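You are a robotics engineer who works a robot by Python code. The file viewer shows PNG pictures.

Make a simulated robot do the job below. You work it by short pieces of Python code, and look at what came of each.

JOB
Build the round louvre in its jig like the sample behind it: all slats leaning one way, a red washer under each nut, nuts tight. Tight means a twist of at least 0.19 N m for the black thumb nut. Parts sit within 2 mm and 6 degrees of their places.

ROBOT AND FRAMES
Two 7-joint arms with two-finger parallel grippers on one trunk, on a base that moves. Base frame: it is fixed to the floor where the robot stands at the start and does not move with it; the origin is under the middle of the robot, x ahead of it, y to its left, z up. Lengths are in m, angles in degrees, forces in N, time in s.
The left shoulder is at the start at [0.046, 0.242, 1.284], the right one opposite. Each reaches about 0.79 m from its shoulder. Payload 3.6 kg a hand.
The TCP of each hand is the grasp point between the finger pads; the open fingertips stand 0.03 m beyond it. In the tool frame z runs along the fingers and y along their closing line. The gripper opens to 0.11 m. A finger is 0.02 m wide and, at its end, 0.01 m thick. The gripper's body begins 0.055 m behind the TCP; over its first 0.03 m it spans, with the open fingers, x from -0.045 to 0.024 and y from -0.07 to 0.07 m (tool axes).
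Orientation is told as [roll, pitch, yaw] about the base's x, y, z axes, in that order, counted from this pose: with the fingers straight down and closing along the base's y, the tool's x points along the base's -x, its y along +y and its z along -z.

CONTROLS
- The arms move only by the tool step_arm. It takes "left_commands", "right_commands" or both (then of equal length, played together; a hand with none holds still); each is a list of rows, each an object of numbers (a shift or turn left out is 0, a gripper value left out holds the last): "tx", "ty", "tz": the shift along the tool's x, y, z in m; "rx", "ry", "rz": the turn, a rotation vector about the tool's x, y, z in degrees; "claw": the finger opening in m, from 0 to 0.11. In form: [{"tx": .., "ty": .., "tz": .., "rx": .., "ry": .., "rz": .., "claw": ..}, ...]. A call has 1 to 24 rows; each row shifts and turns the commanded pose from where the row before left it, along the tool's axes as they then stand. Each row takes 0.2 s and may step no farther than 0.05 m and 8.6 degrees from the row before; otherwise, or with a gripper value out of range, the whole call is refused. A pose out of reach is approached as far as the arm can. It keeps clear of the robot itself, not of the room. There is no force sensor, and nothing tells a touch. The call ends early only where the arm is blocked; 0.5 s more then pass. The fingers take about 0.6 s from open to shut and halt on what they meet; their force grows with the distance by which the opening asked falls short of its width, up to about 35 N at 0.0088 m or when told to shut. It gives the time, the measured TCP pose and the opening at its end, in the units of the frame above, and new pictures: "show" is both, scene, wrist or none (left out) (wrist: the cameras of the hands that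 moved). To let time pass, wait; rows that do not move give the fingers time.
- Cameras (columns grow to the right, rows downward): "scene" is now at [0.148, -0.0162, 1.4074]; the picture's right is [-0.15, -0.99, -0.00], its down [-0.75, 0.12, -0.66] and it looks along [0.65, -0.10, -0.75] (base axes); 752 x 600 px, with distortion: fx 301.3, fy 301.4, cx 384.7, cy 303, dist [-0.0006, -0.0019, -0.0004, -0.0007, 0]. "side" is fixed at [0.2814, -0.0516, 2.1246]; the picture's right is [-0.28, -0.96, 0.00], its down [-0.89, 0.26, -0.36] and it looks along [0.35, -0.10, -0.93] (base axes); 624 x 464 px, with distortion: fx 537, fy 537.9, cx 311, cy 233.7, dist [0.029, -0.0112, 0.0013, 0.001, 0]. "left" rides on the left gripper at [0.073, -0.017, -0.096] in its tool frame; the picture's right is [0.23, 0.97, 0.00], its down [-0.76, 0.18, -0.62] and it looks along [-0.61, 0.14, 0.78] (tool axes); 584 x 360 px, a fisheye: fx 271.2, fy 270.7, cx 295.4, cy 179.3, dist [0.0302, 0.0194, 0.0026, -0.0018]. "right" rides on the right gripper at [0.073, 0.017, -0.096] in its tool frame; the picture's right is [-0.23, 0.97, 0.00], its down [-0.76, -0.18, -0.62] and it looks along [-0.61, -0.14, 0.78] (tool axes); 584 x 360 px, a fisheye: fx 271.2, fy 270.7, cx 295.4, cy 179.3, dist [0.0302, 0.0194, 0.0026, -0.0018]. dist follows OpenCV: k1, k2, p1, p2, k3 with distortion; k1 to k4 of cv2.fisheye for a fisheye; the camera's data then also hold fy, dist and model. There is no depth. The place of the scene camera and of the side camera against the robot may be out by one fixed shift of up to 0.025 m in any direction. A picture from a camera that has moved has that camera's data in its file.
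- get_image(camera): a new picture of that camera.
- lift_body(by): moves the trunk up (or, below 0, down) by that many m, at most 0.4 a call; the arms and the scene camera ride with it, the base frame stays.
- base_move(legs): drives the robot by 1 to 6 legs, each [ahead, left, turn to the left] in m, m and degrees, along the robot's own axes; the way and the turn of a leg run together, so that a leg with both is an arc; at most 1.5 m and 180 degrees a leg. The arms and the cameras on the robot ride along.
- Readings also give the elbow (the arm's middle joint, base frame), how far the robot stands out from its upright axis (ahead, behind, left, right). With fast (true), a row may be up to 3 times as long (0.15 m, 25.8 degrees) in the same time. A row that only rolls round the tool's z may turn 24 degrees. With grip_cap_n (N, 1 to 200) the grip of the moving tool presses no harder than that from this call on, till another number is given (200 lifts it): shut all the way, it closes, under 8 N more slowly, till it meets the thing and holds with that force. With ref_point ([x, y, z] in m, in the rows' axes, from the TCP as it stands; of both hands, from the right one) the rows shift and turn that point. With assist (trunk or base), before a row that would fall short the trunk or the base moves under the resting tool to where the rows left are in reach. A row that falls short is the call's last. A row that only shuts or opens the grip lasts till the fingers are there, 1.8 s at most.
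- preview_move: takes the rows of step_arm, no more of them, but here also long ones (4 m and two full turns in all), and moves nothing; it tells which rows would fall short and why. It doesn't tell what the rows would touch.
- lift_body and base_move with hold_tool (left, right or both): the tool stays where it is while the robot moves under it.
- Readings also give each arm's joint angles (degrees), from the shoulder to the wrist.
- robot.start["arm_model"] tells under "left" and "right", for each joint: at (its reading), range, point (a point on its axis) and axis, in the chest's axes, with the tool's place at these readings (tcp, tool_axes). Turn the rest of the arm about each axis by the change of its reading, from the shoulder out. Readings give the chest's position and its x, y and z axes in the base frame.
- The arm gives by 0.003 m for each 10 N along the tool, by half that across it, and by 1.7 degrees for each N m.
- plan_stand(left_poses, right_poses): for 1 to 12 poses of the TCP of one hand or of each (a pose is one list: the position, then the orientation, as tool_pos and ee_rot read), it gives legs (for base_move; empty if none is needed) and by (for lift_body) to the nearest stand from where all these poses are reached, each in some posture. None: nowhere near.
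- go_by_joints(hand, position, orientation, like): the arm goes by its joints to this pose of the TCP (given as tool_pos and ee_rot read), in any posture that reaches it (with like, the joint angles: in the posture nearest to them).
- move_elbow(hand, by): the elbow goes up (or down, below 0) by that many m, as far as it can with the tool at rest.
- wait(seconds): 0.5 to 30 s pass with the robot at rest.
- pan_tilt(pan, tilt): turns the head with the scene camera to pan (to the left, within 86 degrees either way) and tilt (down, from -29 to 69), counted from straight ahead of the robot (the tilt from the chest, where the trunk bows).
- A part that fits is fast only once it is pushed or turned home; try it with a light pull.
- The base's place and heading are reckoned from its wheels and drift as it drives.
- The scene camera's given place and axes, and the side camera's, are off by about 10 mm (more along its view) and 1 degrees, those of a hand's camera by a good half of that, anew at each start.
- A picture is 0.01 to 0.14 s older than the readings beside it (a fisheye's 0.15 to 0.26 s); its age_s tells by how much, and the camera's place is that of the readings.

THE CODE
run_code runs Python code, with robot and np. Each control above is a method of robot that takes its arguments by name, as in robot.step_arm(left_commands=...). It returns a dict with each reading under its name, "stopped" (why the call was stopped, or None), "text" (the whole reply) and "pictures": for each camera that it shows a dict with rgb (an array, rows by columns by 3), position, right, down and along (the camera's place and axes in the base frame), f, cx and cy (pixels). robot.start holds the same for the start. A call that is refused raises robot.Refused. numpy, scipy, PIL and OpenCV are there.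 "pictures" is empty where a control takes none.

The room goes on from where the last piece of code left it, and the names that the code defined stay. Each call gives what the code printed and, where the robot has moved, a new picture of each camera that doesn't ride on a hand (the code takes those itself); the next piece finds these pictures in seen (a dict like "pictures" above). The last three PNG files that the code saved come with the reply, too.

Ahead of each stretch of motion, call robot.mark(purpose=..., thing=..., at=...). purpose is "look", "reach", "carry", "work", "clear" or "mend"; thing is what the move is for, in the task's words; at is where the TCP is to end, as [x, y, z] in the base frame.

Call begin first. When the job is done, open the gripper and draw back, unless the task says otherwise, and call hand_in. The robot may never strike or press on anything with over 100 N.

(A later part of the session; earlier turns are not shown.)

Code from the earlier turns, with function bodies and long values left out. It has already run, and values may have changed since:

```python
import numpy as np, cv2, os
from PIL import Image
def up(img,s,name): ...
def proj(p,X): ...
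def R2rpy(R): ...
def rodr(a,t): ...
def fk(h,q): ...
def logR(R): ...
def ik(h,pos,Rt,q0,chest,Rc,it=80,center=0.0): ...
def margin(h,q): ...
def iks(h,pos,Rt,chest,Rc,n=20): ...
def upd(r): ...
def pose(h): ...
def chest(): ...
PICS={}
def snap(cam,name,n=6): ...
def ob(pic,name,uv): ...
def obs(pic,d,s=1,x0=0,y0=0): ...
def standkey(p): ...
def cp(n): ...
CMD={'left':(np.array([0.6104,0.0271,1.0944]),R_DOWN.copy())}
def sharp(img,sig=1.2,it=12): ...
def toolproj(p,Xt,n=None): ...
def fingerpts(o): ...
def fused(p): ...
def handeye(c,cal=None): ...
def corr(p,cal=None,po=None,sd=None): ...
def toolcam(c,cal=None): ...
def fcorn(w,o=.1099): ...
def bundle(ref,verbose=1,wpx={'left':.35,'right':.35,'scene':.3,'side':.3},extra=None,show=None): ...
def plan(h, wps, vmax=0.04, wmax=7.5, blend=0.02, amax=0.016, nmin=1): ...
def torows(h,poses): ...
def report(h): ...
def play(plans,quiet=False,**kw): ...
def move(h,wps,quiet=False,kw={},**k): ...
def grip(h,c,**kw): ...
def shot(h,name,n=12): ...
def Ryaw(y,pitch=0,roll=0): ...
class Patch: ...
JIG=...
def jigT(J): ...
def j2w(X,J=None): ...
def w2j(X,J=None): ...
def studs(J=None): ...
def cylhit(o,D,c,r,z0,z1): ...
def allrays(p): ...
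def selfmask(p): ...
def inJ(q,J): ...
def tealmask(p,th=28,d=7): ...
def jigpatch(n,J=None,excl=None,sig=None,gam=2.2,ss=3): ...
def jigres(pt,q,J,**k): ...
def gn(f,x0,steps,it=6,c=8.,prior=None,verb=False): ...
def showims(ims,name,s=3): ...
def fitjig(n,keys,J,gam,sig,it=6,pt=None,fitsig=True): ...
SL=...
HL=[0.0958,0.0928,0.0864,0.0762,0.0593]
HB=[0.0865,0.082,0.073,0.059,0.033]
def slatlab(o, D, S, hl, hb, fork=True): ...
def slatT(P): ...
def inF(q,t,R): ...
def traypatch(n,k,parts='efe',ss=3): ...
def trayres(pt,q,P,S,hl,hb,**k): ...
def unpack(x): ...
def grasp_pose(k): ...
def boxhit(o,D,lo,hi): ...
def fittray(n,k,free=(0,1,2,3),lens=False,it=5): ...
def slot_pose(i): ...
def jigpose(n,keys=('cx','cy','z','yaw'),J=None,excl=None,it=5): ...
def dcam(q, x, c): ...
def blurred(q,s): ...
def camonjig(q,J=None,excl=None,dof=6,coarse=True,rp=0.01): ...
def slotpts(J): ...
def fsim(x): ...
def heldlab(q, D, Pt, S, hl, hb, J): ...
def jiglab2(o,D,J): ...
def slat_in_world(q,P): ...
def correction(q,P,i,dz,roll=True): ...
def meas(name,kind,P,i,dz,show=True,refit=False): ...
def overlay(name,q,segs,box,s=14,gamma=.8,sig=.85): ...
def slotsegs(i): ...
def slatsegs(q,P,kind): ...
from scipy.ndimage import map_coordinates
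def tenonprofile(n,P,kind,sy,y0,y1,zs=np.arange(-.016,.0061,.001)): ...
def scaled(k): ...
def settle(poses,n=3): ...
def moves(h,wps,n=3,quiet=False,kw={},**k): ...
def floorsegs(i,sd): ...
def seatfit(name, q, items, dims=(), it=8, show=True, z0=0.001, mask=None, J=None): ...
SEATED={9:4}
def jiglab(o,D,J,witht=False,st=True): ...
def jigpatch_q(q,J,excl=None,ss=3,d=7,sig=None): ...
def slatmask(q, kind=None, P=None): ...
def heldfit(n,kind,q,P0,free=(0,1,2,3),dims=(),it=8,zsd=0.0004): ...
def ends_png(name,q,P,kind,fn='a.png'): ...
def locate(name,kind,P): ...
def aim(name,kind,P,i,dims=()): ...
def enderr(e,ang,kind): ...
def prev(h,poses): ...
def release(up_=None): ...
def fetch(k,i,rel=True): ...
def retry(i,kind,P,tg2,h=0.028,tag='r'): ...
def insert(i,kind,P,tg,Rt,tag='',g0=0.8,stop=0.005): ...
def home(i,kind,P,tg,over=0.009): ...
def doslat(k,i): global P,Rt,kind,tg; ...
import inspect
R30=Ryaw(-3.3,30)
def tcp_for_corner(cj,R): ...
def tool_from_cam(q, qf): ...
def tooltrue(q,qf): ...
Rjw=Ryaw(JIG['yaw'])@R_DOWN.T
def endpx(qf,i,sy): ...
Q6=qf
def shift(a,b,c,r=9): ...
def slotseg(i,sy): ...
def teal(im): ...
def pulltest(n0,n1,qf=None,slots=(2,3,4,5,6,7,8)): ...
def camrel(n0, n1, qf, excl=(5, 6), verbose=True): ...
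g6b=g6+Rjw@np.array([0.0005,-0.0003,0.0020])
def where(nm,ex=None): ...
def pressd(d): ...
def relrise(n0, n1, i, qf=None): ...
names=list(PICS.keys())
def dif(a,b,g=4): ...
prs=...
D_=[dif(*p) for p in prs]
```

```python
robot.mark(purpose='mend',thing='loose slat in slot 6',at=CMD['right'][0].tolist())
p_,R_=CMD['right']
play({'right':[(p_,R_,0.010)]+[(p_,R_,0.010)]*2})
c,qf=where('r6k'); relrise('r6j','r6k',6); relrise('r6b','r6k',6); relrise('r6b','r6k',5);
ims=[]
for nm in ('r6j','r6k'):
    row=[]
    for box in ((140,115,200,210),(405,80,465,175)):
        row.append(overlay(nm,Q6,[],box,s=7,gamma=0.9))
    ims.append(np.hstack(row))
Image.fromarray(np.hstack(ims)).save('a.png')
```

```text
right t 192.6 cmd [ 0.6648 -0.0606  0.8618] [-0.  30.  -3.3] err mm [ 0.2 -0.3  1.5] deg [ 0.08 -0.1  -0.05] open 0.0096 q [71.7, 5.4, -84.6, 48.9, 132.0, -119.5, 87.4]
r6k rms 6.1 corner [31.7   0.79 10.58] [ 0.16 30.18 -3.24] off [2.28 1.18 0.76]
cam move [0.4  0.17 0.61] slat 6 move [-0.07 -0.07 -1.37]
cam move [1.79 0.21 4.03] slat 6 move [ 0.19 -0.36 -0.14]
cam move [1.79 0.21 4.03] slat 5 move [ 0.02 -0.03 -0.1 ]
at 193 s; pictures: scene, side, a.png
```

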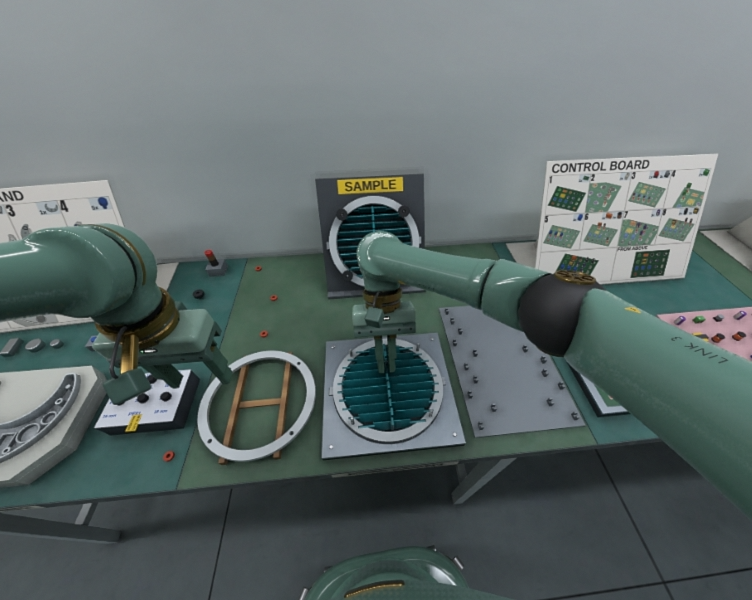

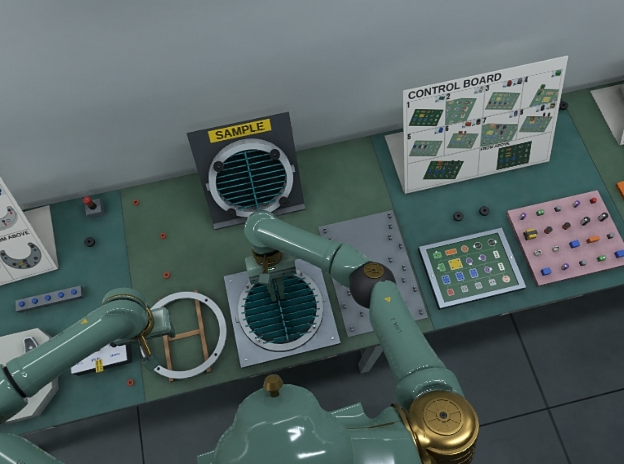

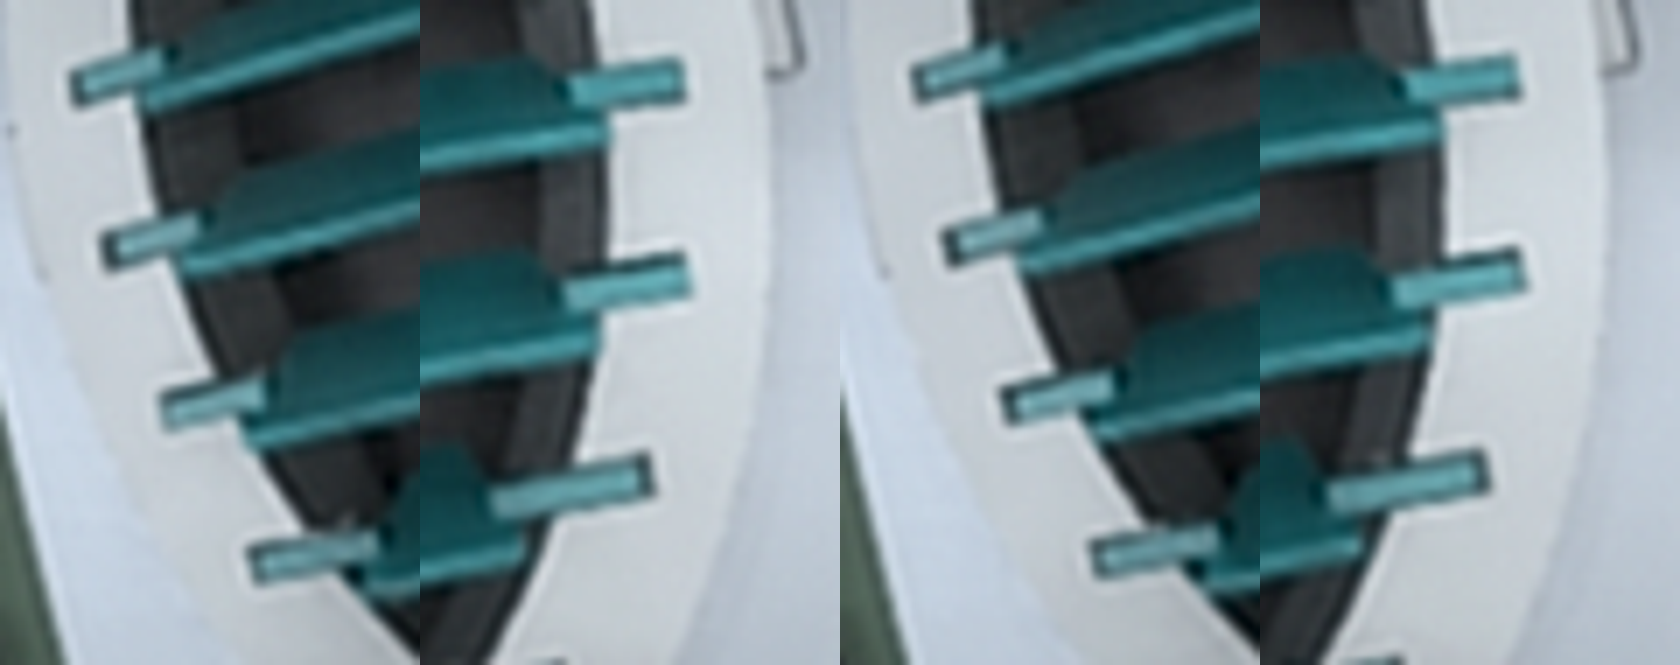

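```python
g5=CMD['right'][0]+Rjw@np.array([-0.0174,0.0,-0.0014])
robot.mark(purpose='mend',thing='slat in slot 5',at=g5.tolist())
moves('right',[(g5,R30,0.010)],n=3,vmax=0.01,quiet=True)
grip('right',0.0)
upd(robot.wait(seconds=0.5))
c,Q5=where('r5a')
robot.mark(purpose='work',thing='slat in slot 5: light pull',at=(g5+[0,0,0.001]).tolist())
moves('right',[(g5+[0,0,0.001],R30,0.0)],n=6)
c,_=where('r5b')
for i in (4,5,6): relrise('r5a','r5b',i,Q5)
a,b=PICS['r5a']['rgb'].astype(float),PICS['r5b']['rgb'].astype(float)
up(np.clip(128+6*(b-a),0,255).astype(np.uint8),2,'a.png')
```

```text
right t 194.5 cmd [ 0.6475 -0.0596  0.8604] [-0.  30.  -3.3] err mm [1.  0.8 1.3] deg [ 0.17 -0.11 -0.1 ] open 0.003 q [70.7, 8.5, -85.3, 56.6, 131.6, -117.8, 90.9]
r5a rms 6.5 corner [13.96  0.34  8.82] [ 0.2  30.23 -3.23] off [1.95 0.74 0.39]
right t 196.5 cmd [ 0.6475 -0.0596  0.8614] [-0.  30.  -3.3] err mm [0.5 1.  0.8] deg [ 0.08 -0.1  -0.05] open 0.003 q [70.8, 8.7, -85.3, 57.0, 131.6, -117.8, 91.2]
r5b rms 6.9 corner [13.58  0.52  9.27] [ 0.14 30.25 -3.3 ] off [ 1.59  0.95 -0.15]
cam move [-0.23  0.12  0.48] slat 4 move [ 0.03  0.06 -0.11]
cam move [-0.23  0.12  0.48] slat 5 move [-0.34  0.11  0.26]
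cam move [-0.23  0.12  0.48] slat 6 move [ 0.03 -0.05 -0.04]
at 197 s; pictures: scene, side, a.png
```

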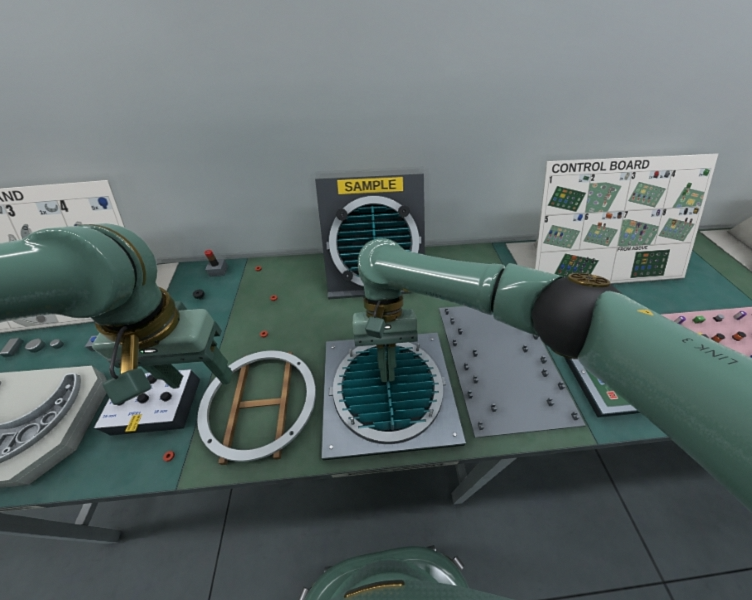

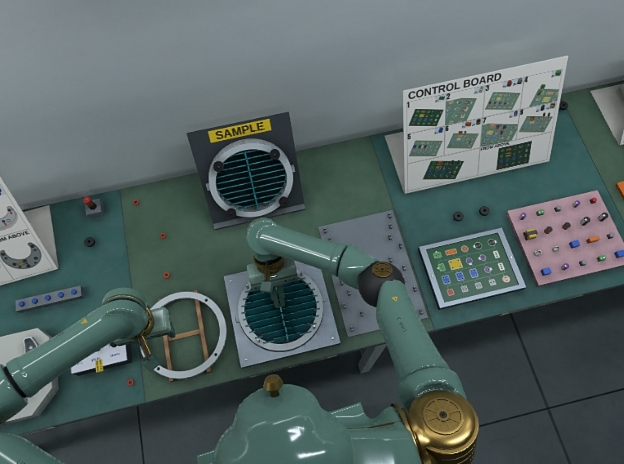

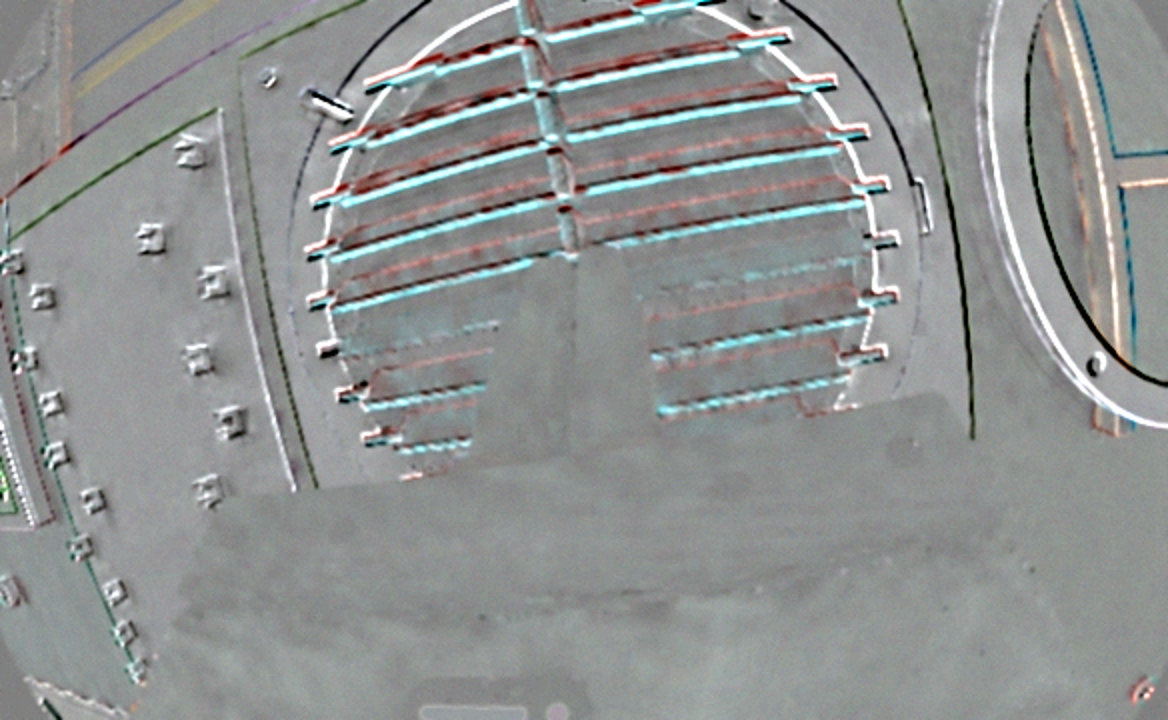

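```python
def endpos(nm,qf,i,sy):
    # teal edge of the tenon end and tenon centre line, in jig mm, on the plane of the ring top
    t=teal(PICS[nm]['rgb'])[...,0]
    xi=(i-4.5)*JIG['pitch']; k=SEATED[i]
    xs=np.linspace(-0.004,0.004,41); ys=np.linspace(HL[k]-0.006,HL[k]+0.004,51)
    G=np.array([[j2w(np.array([xi+x,sy*y,0.0])) for x in xs] for y in ys]).reshape(-1,3)
    u=proj(qf,G)
    if u[:,1].min()<2 or selfmask(qf['cam'])[int(u[:,1].max()),int(u[:,0].mean())] if False else u[:,1].min()<2: return None
    T=map_coordinates(t,[u[:,1],u[:,0]],order=3).reshape(len(ys),len(xs))
    T=T-np.median(T[-4:])
    prof=T[:,14:27].mean(1); top=prof[8:18].mean()
    j=np.where(prof>top/2)[0].max()
    if j>=len(ys)-1: return None
    ye=ys[j]+(prof[j]-top/2)/(prof[j]-prof[j+1])*(ys[1]-ys[0])
    px=np.clip(T[12:23].mean(0),0,None); px=np.clip(px-0.3*px.max(),0,None)
    return (px@xs/px.sum())*1000,(ye-HL[k])*1000
FIT={}
for nm in ('r6a','r6k','r5a'):
    q=cp(nm); FIT[nm]=camonjig(q,excl=slatmask(q),rp=.002)[0]
    print(nm)
    for i in range(1,9):
        a,b=endpos(nm,FIT[nm],i,-1),endpos(nm,FIT[nm],i,1)
        if a and b: print(' ',i,'dx',np.round([a[0],b[0]],2),'dy',round((b[1]-a[1])/2,2),'len',round((a[1]+b[1])/2,2))
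```

```text
r6a
  1 dx [-0.31 -0.26] dy -0.58 len -0.29
  2 dx [-0.3  -0.24] dy 0.41 len -0.12
  3 dx [-0.21 -0.13] dy 0.44 len -0.12
  4 dx [-0.13 -0.15] dy 0.15 len 0.01
  5 dx [-0.08 -0.19] dy 0.07 len -0.01
  6 dx [ 0.04 -0.02] dy 0.51 len -0.03
  7 dx [0.09 0.13] dy -0.15 len -0.02
  8 dx [0.08 0.01] dy -0.29 len -0.19
r6k
  2 dx [-0.25 -0.29] dy 0.33 len -0.06
  3 dx [-0.18 -0.14] dy 0.45 len -0.15
  4 dx [-0.14 -0.19] dy 0.19 len -0.09
  5 dx [-0.15 -0.17] dy 0.65 len -0.04
  6 dx [0.25 0.27] dy 0.42 len -0.11
  7 dx [0.1  0.11] dy -0.04 len -0.1
  8 dx [0.11 0.03] dy -0.16 len -0.3
r5a
  1 dx [-0.26 -0.27] dy -0.54 len -0.33
  2 dx [-0.25 -0.24] dy 0.39 len -0.05
  3 dx [-0.19 -0.11] dy 0.49 len -0.08
  4 dx [-0.07 -0.16] dy 0.2 len 0.02
  5 dx [-0.   -0.15] dy 0.14 len 0.06
  6 dx [0.25 0.33] dy 0.44 len -0.05
  7 dx [0.04 0.15] dy -0.06 len -0.05
  8 dx [1.17 1.27] dy -0.48 len -0.37
at 197 s; pictures: none, as the robot has not moved
```

```python
robot.mark(purpose='mend',thing='loose slat in slot 5',at=(g5+[0,0,0.012]).tolist())
moves('right',[(g5+[0,0,0.032],R30,0.0),(g5+Rjw@np.array([0.0002,0,0.0118]),R30,0.0)],n=4,vmax=0.012,blend=0.0)
c,_=where('r5c'); pulltest('r5b','r5c',Q5,slots=(5,))
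```

```text
right t 198.4 cmd [ 0.6477 -0.0596  0.8722] [-0.  30.  -3.3] err mm [1.4 0.1 1.2] deg [ 0.08 -0.1  -0.05] open 0.003 q [72.0, 9.4, -85.6, 58.8, 133.3, -118.6, 92.8]
r5c rms 11.1 corner [14.11  0.58 20.2 ] [ 0.05 30.18 -3.34] off [ 1.89  1.04 -0.02]
5 [[-0.19, -0.05], [0.12, -0.23]] span change 0.31
tray [2.57 0.41] topring hole [ 2.45 -4.78] bolt [-9.63  1.73] key [  1.81 -37.39]
at 198 s; pictures: scene, side
```

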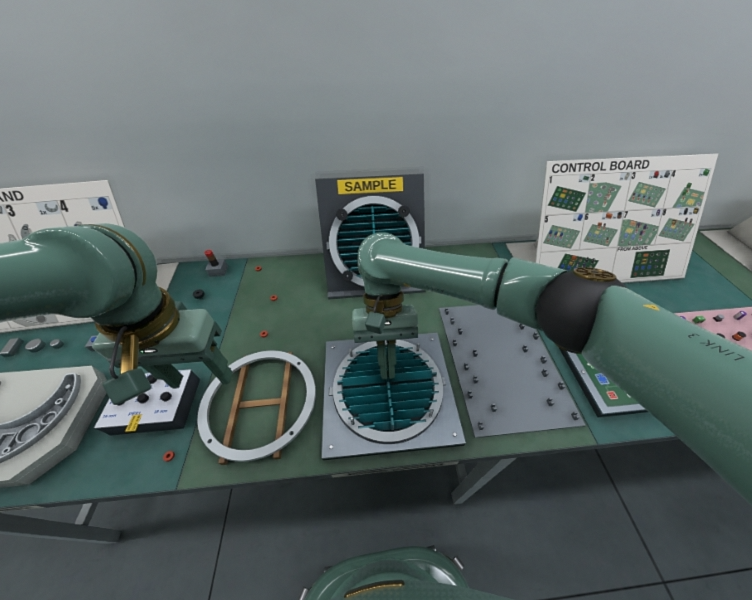

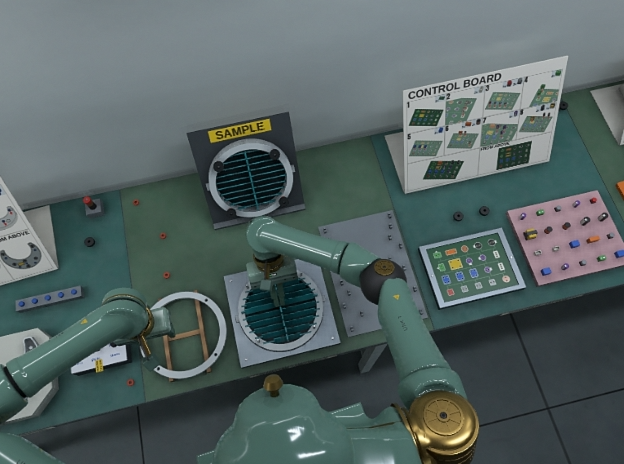

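```python
s5=g5+Rjw@np.array([0.0001,-0.0001,0.0002])
robot.mark(purpose='work',thing='slat in slot 5: press home',at=s5.tolist())
moves('right',[(s5+[0,0,0.002],R30,0.0)],n=2,vmax=0.004)
ez=pose('right')[0][2]-CMD['right'][0][2]
c,_=where('r5d')
if ez<0.004:
    moves('right',[(s5,R30,0.0),(s5+pressd(0.008),R30,0.0)],n=4,vmax=0.003,blend=0.0003)
    c,_=where('r5e'); relrise('r5a','r5e',5,Q5)
```

```text
right t 199.5 cmd [ 0.6476 -0.0597  0.8626] [-0.  30.  -3.3] err mm [0.9 0.3 1.6] deg [ 0.08 -0.1  -0.05] open 0.003 q [71.1, 8.7, -85.5, 57.0, 132.0, -117.9, 91.2]
r5d rms 6.6 corner [14.33  0.71 10.97] [ 0.12 30.3  -3.26] off [2.29 1.22 0.34]
right t 201.2 cmd [ 0.6456 -0.0596  0.8526] [-0.  30.  -3.3] err mm [1.9 1.1 7.4] deg [ 0.1   0.19 -0.05] open 0.003 q [70.8, 8.1, -85.4, 55.6, 131.8, -117.9, 90.4]
r5e rms 6.4 corner [14.16  0.96  8.68] [ 0.19 30.38 -3.29] off [4.17 1.32 8.04]
cam move [ 0.45  0.29 -0.  ] slat 5 move [0.2  0.41 0.02]
at 201 s; pictures: scene, side
```

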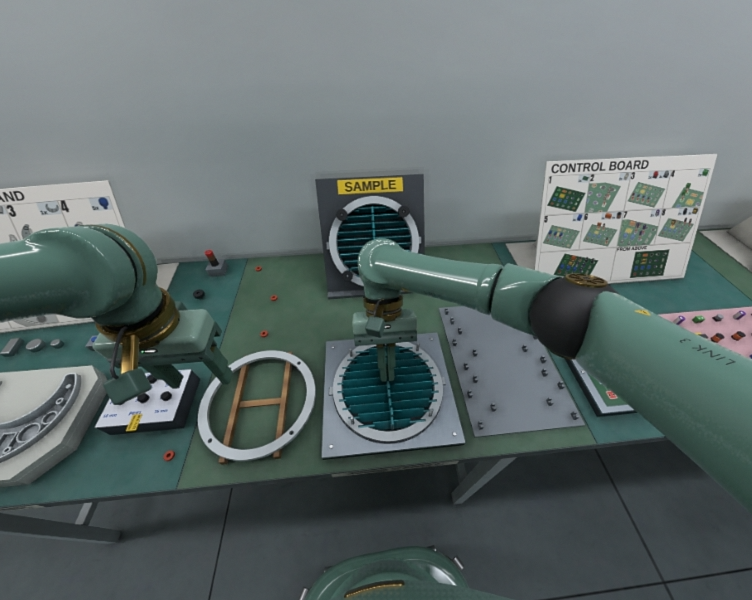

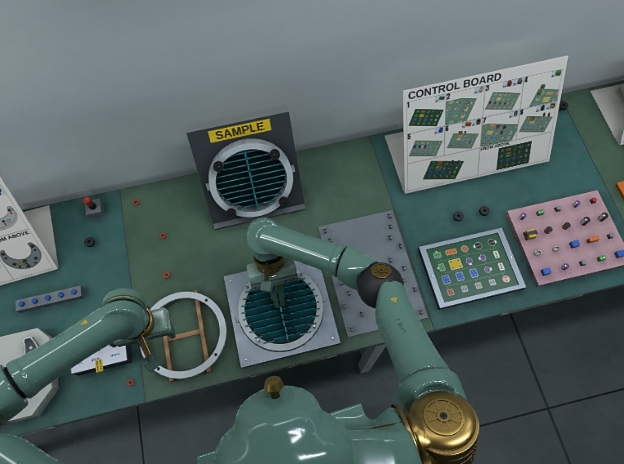

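```python
t5=np.array([s5[0],s5[1],0.8610])
robot.mark(purpose='work',thing='slat in slot 5: light pull',at=t5.tolist())
moves('right',[(t5,R30,0.0)],n=5,vmax=0.003)
c,_=where('r5f'); relrise('r5e','r5f',5,Q5); relrise('r5e','r5f',4,Q5)
a,b=PICS['r5e']['rgb'].astype(float),PICS['r5f']['rgb'].astype(float)
up(np.clip(128+6*(b-a),0,255).astype(np.uint8),2,'a.png')
```

```text
right t 202.9 cmd [ 0.6476 -0.0597  0.861 ] [-0.  30.  -3.3] err mm [ 0.3  1.4 -0.8] deg [0. 0. 0.] open 0.003 q [70.9, 8.3, -85.5, 56.3, 131.7, -117.7, 90.8]
r5f rms 6.5 corner [14.59  1.15  8.77] [ 0.07 30.26 -3.35] off [ 2.55  1.66 -0.21]
cam move [0.16 0.21 0.08] slat 5 move [ 0.39  0.14 -0.03]
cam move [0.16 0.21 0.08] slat 4 move [0.02 0.07 0.15]
at 203 s; pictures: scene, side, a.png
```

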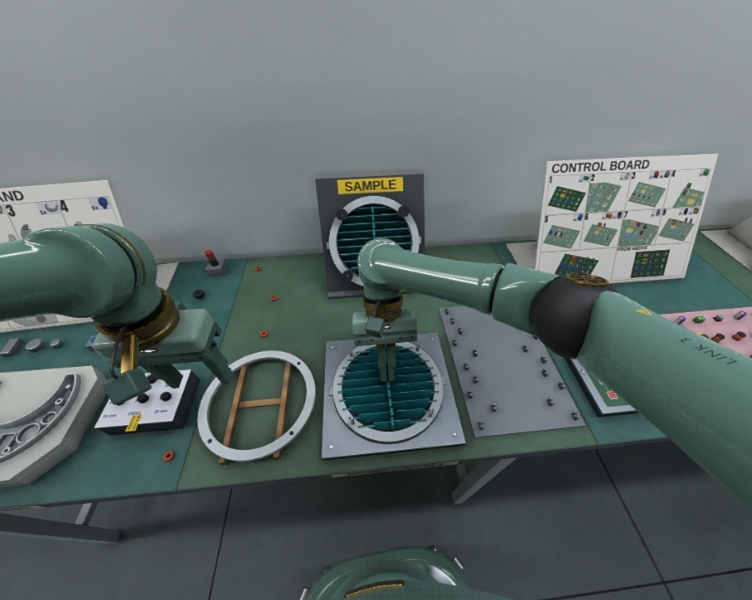

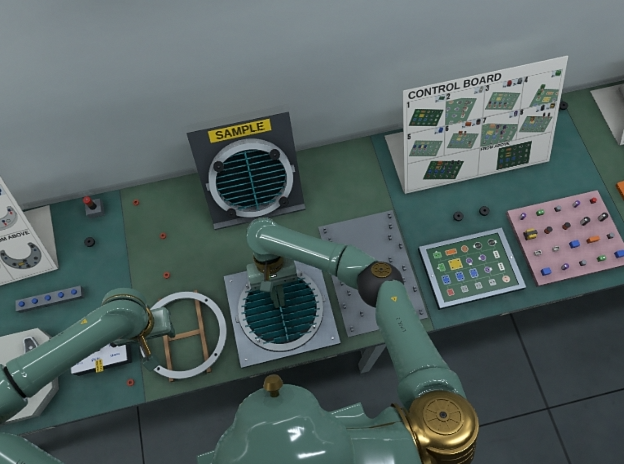

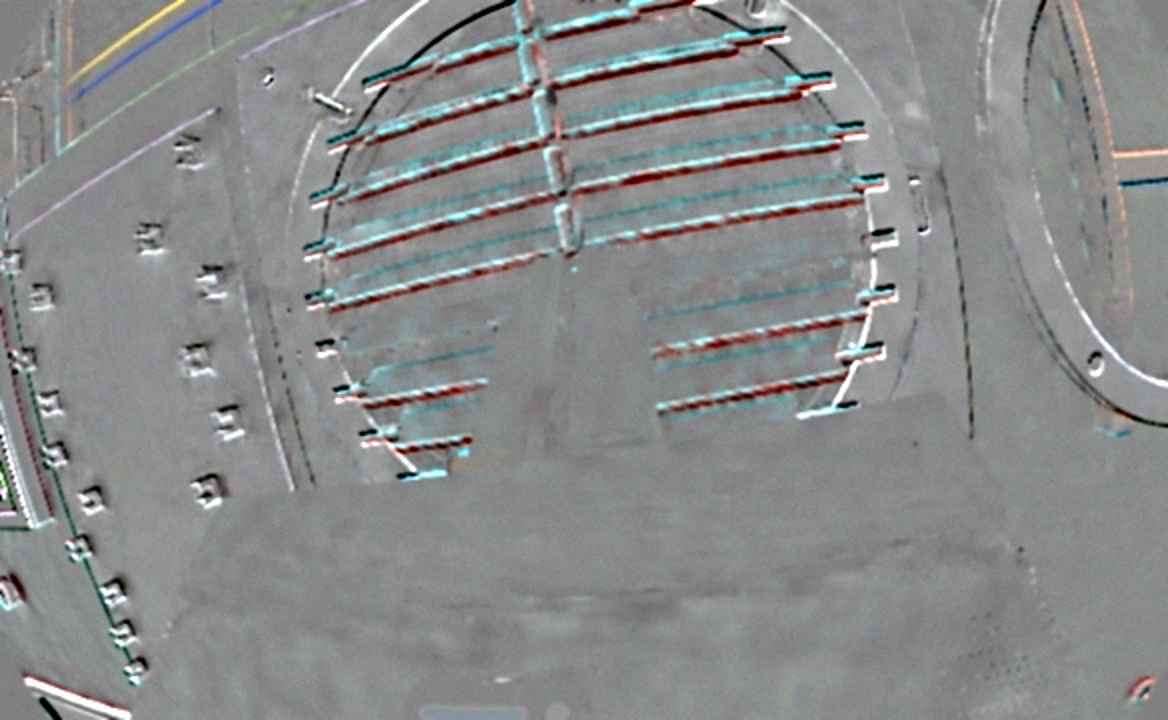

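```python
p5=t5-[0,0,0.0005]
g6c=g6b+Rjw@np.array([0.0001,-0.0001,0.0])
robot.mark(purpose='mend',thing='loose slat in slot 6',at=g6c.tolist())
play({'right':[(p5,R30,0.010),(p5,R30,0.010),(p5,R30,0.010)]+plan('right',[(g6c,R30,0.010)],vmax=0.01)+[(g6c,R30,0.010)]*3},quiet=True)
grip('right',0.0)
c0,Q6b=where('r6l')
moves('right',[(g6c+[0,0,0.032],R30,0.0),(g6c+[0,0,0.0120],R30,0.0)],n=4,vmax=0.012,blend=0.0)
c,_=where('r6m'); pulltest('r6l','r6m',Q6b,slots=(5,6))
```

```text
right t 205.7 cmd [ 0.6646 -0.0608  0.8602] [-0.  30.  -3.3] err mm [-1.   0.5  1.4] deg [ 0.02  0.3  -0.  ] open 0.0032 q [71.4, 5.1, -84.8, 48.3, 132.1, -119.4, 87.0]
r6l rms 5.9 corner [29.97  0.6   8.2 ] [ 0.13 30.47 -3.33] off [ 0.92  1.28 -0.05]
right t 207.6 cmd [ 0.6646 -0.0608  0.8722] [-0.  30.  -3.3] err mm [-0.3  0.2 -0. ] deg [ 0.02  0.3  -0.  ] open 0.0029 q [72.6, 6.1, -84.9, 50.6, 133.9, -120.6, 89.1]
r6m rms 13.7 corner [30.96  0.61 20.25] [ 0.06 30.42 -3.39] off [1.88 1.27 0.  ]
5 [[-0.36, 0.01], [0.05, 0.05]] span change 0.41
6 [[0.34, -0.09], [-0.2, -0.07]] span change -0.53
tray [ 9.7  -0.08] topring hole [32.29 25.16] bolt [  7.54 -10.33] key [-7.66  1.91]
at 208 s; pictures: scene, side
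```

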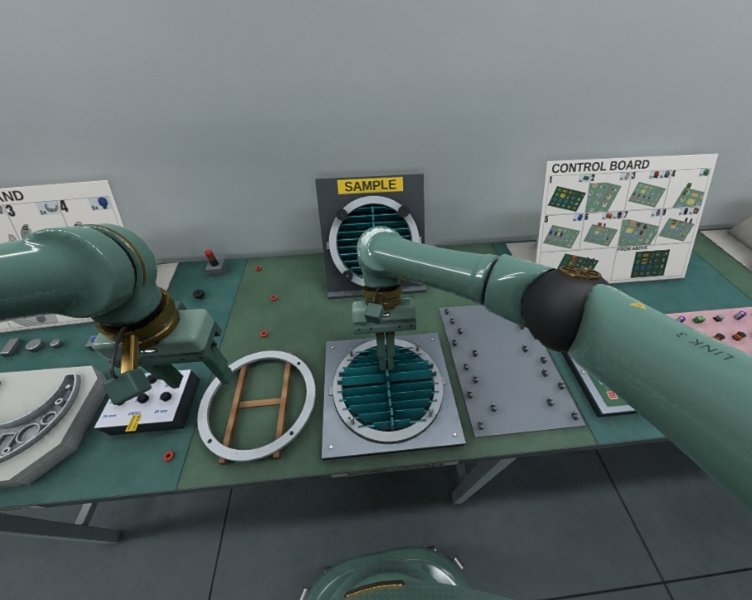

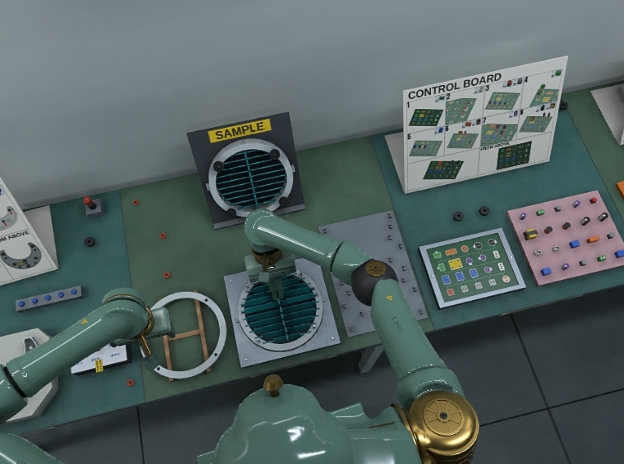

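```python
up(sharp(PICS['r6m']['rgb'],1.2),2,'a.png')
ims=[overlay(nm,Q6,[],(140,50,460,230),s=4,gamma=0.8) for nm in ('r6l','r6m')]
Image.fromarray(np.vstack(ims)).save('b.png')
```

```text
at 208 s; pictures: a.png, b.png
```

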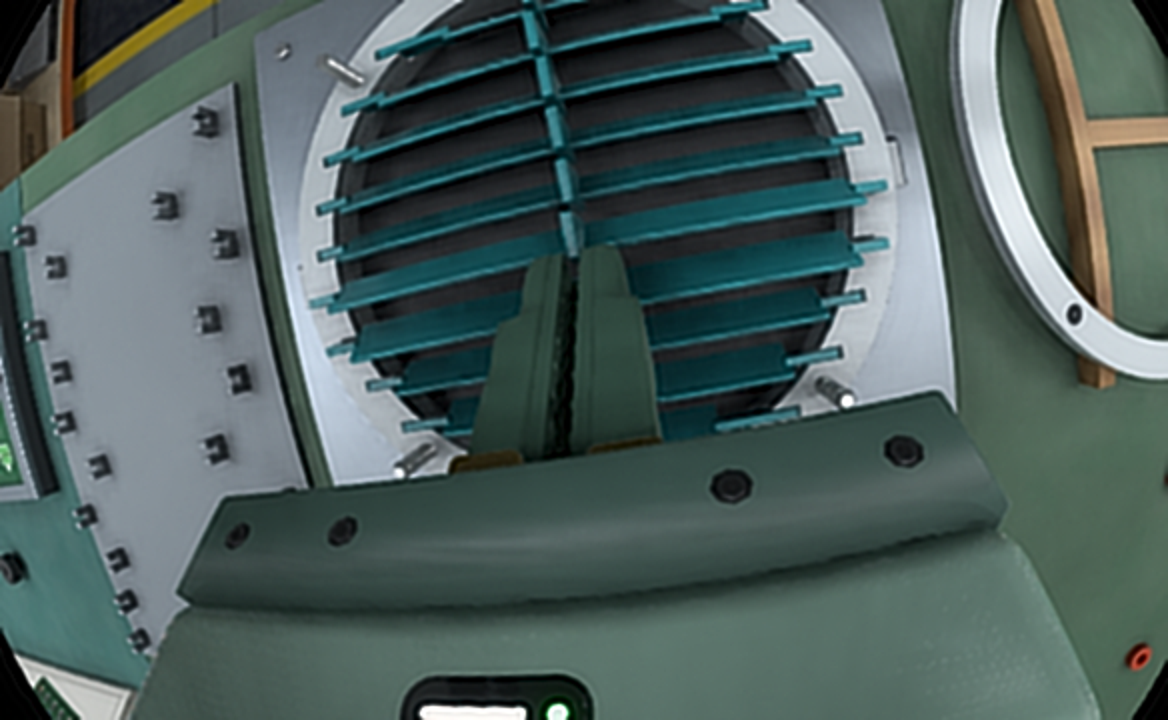

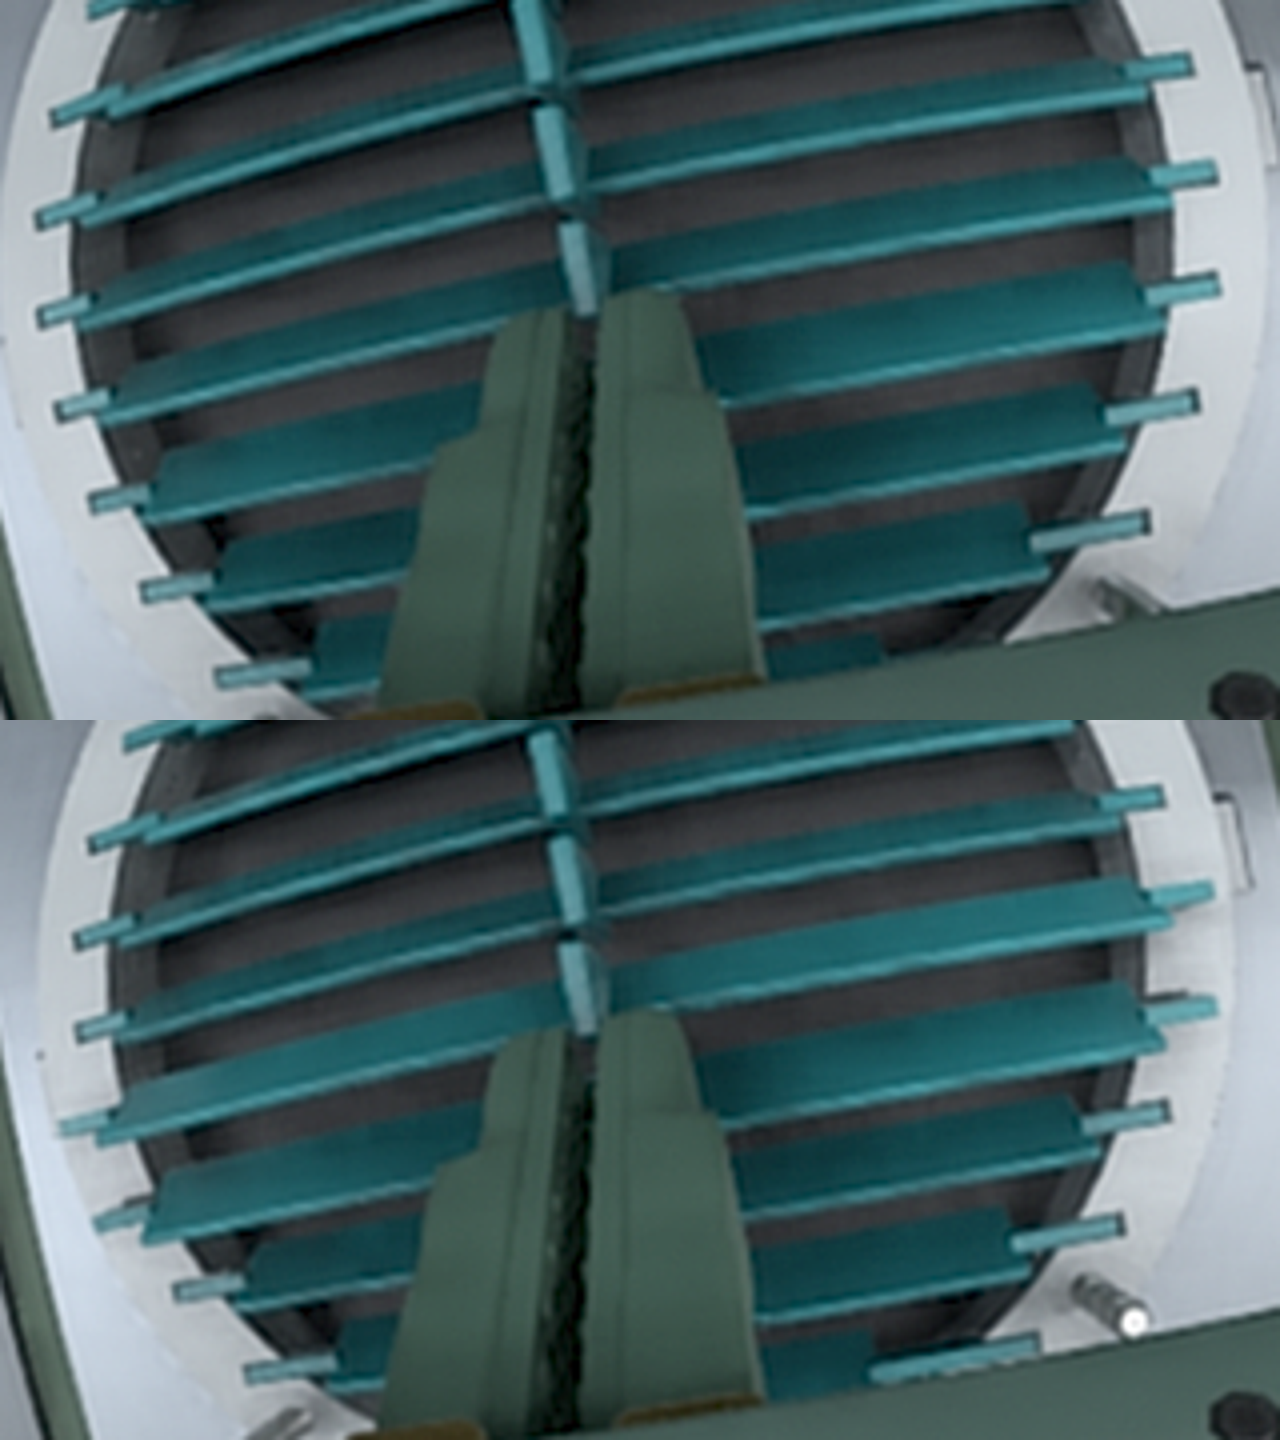

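```python
def fitq(nm):
    q=cp(nm)
    t=teal(PICS[nm]['rgb'])[...,0]
    ex=slatmask(q)|(cv2.dilate((t>25).astype(np.uint8),np.ones((5,5),np.uint8))>0)
    qf,rms,m,pt=camonjig(q,excl=ex,rp=.002)
    tp,tR=tooltrue(q,qf); c=w2j(tp+tR@np.array([-0.01,0,0.03]))*1000
    print(nm,'rms',round(rms,1),'corner',np.round(c,2),np.round(R2rpy(tR),2))
    FIT[nm]=qf; return c
for nm in ('r6l','r6m'): fitq(nm)
for nm in ('r6b','r6j','r5f'): fitq(nm)
def bladeedges(nm,i,dz=0.0,ys=None):
    qf=FIT[nm]; t=teal(PICS[nm]['rgb'])[...,0]
    xi=(i-4.5)*JIG['pitch']; k=SEATED[i]; cam=w2j(qf['position'])
    zc=SL['bz']+dz; out=[]
    sm=selfmask(qf) if False else None
    for sy in (-1,1):
        ys_=sy*np.linspace(0.045,HB[k]-0.012,12)
        xs=np.linspace(-0.0115,0.0115,116)
        G=np.array([[j2w(np.array([xi+x,y,zc])) for x in xs] for y in ys_]).reshape(-1,3)
        u=proj(qf,G); T=map_coordinates(t,[u[:,1],u[:,0]],order=3,mode='nearest').reshape(len(ys_),-1).mean(0)
        # model silhouette on this plane
        a=np.radians(45); e1=np.array([np.cos(a),np.sin(a)]); e2=np.array([-np.sin(a),np.cos(a)])
        cs=np.array([s1*SL['bw']/2*e1+s2*SL['bt']/2*e2 for s1 in (-1,1) for s2 in (-1,1)])+[xi,zc]
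        px=cam[0]+(cs[:,0]-cam[0])*(cam[2]-zc)/(cam[2]-cs[:,1])-xi
        g=np.gradient(T,xs)
        def pk(x0,sg):
            m=np.abs(xs-x0)<0.0022; gg=np.clip(sg*g*m,0,None); gg=np.clip(gg-0.5*gg.max(),0,None); return gg@xs/gg.sum()
        out.append([(pk(px.min(),1)-px.min())*1000,(pk(px.max(),-1)-px.max())*1000])
    return np.array(out)
for nm,dzs in (('r6a',{}),('r6b',{}),('r6k',{}),('r5f',{}),('r6l',{}),('r6m',{5:0.012,6:0.012})):
    print(nm)
    for i in range(2,9):
        e=bladeedges(nm,i,dzs.get(i,0.0)); m=e.mean(0)
        print('  ',i,np.round(e,2).tolist(),'shift',round(m.mean(),2),'roll',round((m[1]-m[0])/0.19,1))
```

```text
r6l rms 5.7 corner [30.05  0.4   8.16] [ 0.37 30.56 -3.2 ]
r6m rms 7.3 corner [31.21  0.48 20.04] [ 0.2  30.66 -3.29]
r6b rms 5.6 corner [29.8   0.62  6.41] [ 0.54 30.45 -3.02]
r6j rms 5.8 corner [31.34  0.49  9.91] [ 0.34 30.27 -3.18]
r5f rms 6.2 corner [14.9   0.72  8.82] [ 0.52 30.49 -3.18]
r6a
   2 [[1.4, -1.82], [1.38, -1.9]] shift -0.23 roll -17.1
   3 [[1.51, -1.72], [1.58, -1.77]] shift -0.1 roll -17.3
   4 [[1.52, -1.59], [1.52, -1.68]] shift -0.06 roll -16.6
   5 [[1.54, -1.53], [1.53, -1.64]] shift -0.03 roll -16.5
   6 [[1.59, -1.27], [1.55, -1.39]] shift 0.12 roll -15.3
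   7 [[1.54, -0.93], [1.7, -1.04]] shift 0.32 roll -13.7
   8 [[1.36, -0.59], [1.61, -0.94]] shift 0.36 roll -11.8
r6b
   2 [[1.42, -1.89], [1.43, -1.91]] shift -0.24 roll -17.5
   3 [[1.54, -1.81], [1.67, -1.82]] shift -0.1 roll -18.0
   4 [[1.55, -1.74], [1.64, -1.74]] shift -0.07 roll -17.6
   5 [[1.42, -1.67], [1.56, -1.65]] shift -0.08 roll -16.5
   6 [[1.59, -1.39], [1.7, -1.25]] shift 0.16 roll -15.6
   7 [[1.64, -1.08], [1.79, -0.84]] shift 0.38 roll -14.1
   8 [[1.57, 1.41], [1.72, -0.5]] shift 1.05 roll -6.2
r6k
   2 [[1.43, -1.9], [1.43, -1.95]] shift -0.25 roll -17.7
   3 [[1.55, -1.79], [1.61, -1.87]] shift -0.13 roll -17.9
   4 [[1.57, -1.73], [1.56, -1.83]] shift -0.11 roll -17.6
   5 [[1.51, -1.63], [1.53, -1.73]] shift -0.08 roll -16.8
   6 [[1.84, -1.08], [1.81, -1.19]] shift 0.34 roll -15.6
   7 [[1.68, -1.07], [1.72, -1.17]] shift 0.29 roll -14.8
   8 [[0.78, 0.78], [1.57, -0.79]] shift 0.58 roll -6.2
r5f
   2 [[1.49, -1.72], [1.53, -1.82]] shift -0.13 roll -17.3
   3 [[1.61, -1.6], [1.68, -1.63]] shift 0.02 roll -17.1
   4 [[1.58, -1.45], [1.66, -1.5]] shift 0.08 roll -16.3
   5 [[1.88, -0.74], [1.94, -0.67]] shift 0.61 roll -13.8
   6 [[1.76, -0.61], [1.89, -0.47]] shift 0.64 roll -12.5
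   7 [[1.65, -0.61], [1.74, -0.34]] shift 0.61 roll -11.4
code111:27: RuntimeWarning: invalid value encountered in scalar divide
  m=np.abs(xs-x0)<0.0022; gg=np.clip(sg*g*m,0,None); gg=np.clip(gg-0.5*gg.max(),0,None); return gg@xs/gg.sum()
   8 [[nan, -0.84], [1.75, 0.18]] shift nan roll nan
r6l
   2 [[1.4, -1.88], [1.39, -1.95]] shift -0.26 roll -17.4
   3 [[1.61, -1.77], [1.57, -1.87]] shift -0.12 roll -18.0
   4 [[1.61, -1.68], [1.6, -1.81]] shift -0.07 roll -17.6
   5 [[1.36, -1.71], [1.3, -1.81]] shift -0.22 roll -16.2
   6 [[0.93, -0.74], [0.96, -0.79]] shift 0.09 roll -9.0
   7 [[1.7, -0.92], [1.73, -0.93]] shift 0.4 roll -13.9
   8 [[1.59, 1.81], [1.66, -0.66]] shift 1.1 roll -5.5
r6m
   2 [[1.49, -1.77], [1.42, -1.8]] shift -0.16 roll -17.1
   3 [[1.5, -1.76], [1.56, -1.83]] shift -0.13 roll -17.5
   4 [[1.6, -1.66], [1.64, -1.76]] shift -0.05 roll -17.5
   5 [[1.75, -0.85], [1.78, -0.98]] shift 0.43 roll -14.1
   6 [[1.68, 0.53], [1.73, 0.43]] shift 1.09 roll -6.4
   7 [[1.61, -0.98], [1.69, -0.97]] shift 0.34 roll -13.8
   8 [[1.41, -0.85], [1.62, -0.68]] shift 0.38 roll -12.0
at 208 s; pictures: none, as the robot has not moved
```

```python
s56=g6c+Rjw@np.array([-0.0008,0.0,0.0])
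robot.mark(purpose='mend',thing='slats in slots 5 and 6',at=s56.tolist())
moves('right',[(s56+[0,0,0.0112],R30,0.0)],n=3,quiet=True)
shot('right','r6n'); c=fitq('r6n')
for i in (5,6):
    e=bladeedges('r6n',i,0.0112); m=e.mean(0); print(i,np.round(e,2).tolist(),'shift',round(m.mean(),2),'roll',round((m[1]-m[0])/0.19,1))
if abs(c[0]-30.3)<0.45:
    moves('right',[(s56+[0,0,0.007],R30,0.0)],n=3,vmax=0.003)
    shot('right','r6o'); c=fitq('r6o'); pulltest('r6n','r6o',Q6b,slots=(5,6))
```

```text
r6n rms 7.4 corner [29.9  -0.2  19.07] [ 0.31 30.53 -3.12]
5 [[1.18, -1.73], [0.94, -1.88]] shift -0.37 roll -15.1
6 [[0.84, -0.7], [0.6, -1.04]] shift -0.08 roll -8.4
right t 209.6 cmd [ 0.6638 -0.0608  0.8672] [-0.  30.  -3.3] err mm [0.9 1.1 1.2] deg [ 0.02  0.3  -0.  ] open 0.0029 q [72.1, 5.9, -84.8, 50.0, 133.1, -120.1, 88.4]
r6o rms 7.2 corner [30.57 -0.15 15.19] [ 0.4  30.65 -3.16]
5 [[-0.0, 0.01], [-0.16, -0.03]] span change -0.16
6 [[-0.01, -0.08], [-0.02, -0.08]] span change -0.01
tray [-3.27 -0.66] topring hole [ 3.31 -0.3 ] bolt [-2.82 -1.7 ] key [2.61 0.82]
at 210 s; pictures: scene, side
```

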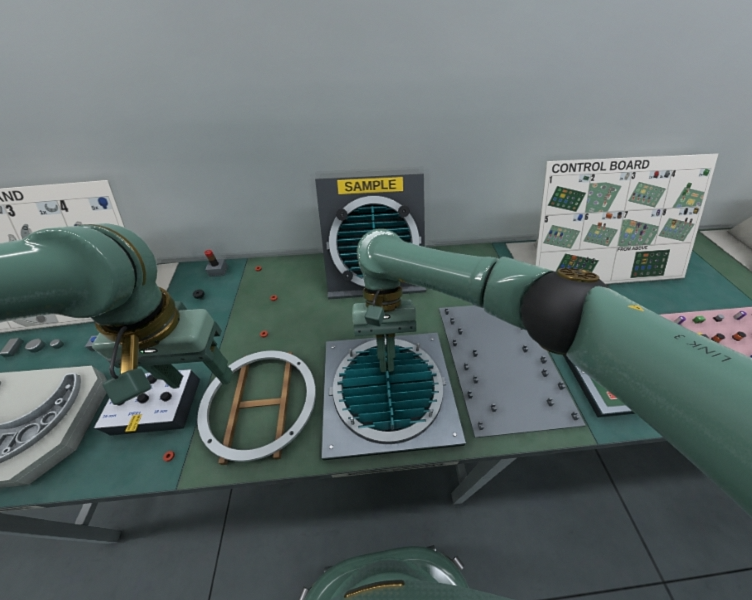

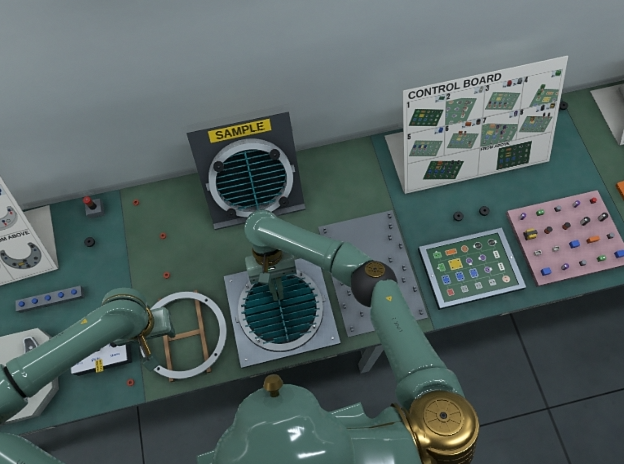

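```python
robot.mark(purpose='work',thing='slats in slots 5 and 6: press home',at=s56.tolist())
moves('right',[(s56,R30,0.0),(s56+pressd(0.0075),R30,0.0)],n=3,vmax=0.003,blend=0.0003)
shot('right','r6p'); c=fitq('r6p')
def rolls(nm,sl=range(2,9)):
    for i in sl:
        e=bladeedges(nm,i); m=e.mean(0); print('  ',i,'shift',round(m.mean(),2),'roll',round((m[1]-m[0])/0.19,1))
rolls('r6p',(4,5,6,7))
robot.mark(purpose='clear',thing='slats in slots 5 and 6',at=s56.tolist())
moves('right',[(s56+pressd(0.0008),R30,0.0)],n=1,vmax=0.003,quiet=True)
grip('right',0.018)
upd(robot.wait(seconds=0.5))
shot('right','r6q'); c=fitq('r6q'); rolls('r6q')
for i in (5,6): relrise('r6k','r6q',i,FIT['r6k'])
up(sharp(PICS['r6q']['rgb'],1.2),2,'a.png')
```

```text
right t 211.3 cmd [ 0.6619 -0.0607  0.8527] [-0.  30.  -3.3] err mm [2.3 1.3 7.2] deg [0.04 0.7  0.  ] open 0.0029 q [71.4, 4.6, -84.6, 47.0, 132.4, -120.0, 86.5]
r6p rms 5.8 corner [30.23 -0.09  7.62] [ 0.43 31.   -3.21]
   4 shift -0.05 roll -17.4
   5 shift -0.2 roll -15.6
   6 shift 0.16 roll -8.8
   7 shift 0.39 roll -13.8
right t 212.8 cmd [ 0.6636 -0.0608  0.8594] [-0.  30.  -3.3] err mm [-0.5  1.6  0.9] deg [-0.1  -0.19 -0.05] open 0.0178 q [71.3, 5.7, -84.8, 49.7, 131.4, -118.8, 87.5]
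r6q rms 5.9 corner [29.47  0.07  7.39] [ 0.17 30.1  -3.41]
   2 shift -0.19 roll -16.9
   3 shift -0.14 roll -17.8
   4 shift -0.07 roll -18.0
   5 shift -0.24 roll -16.8
   6 shift 0.09 roll -9.0
   7 shift 0.36 roll -14.1
   8 shift 0.3 roll -0.5
cam move [-2.34 -0.33 -3.23] slat 5 move [-0.27 -0.45 -0.16]
cam move [-2.34 -0.33 -3.23] slat 6 move [ 0.06 -0.26 -0.37]
at 213 s; pictures: scene, side, a.png
```

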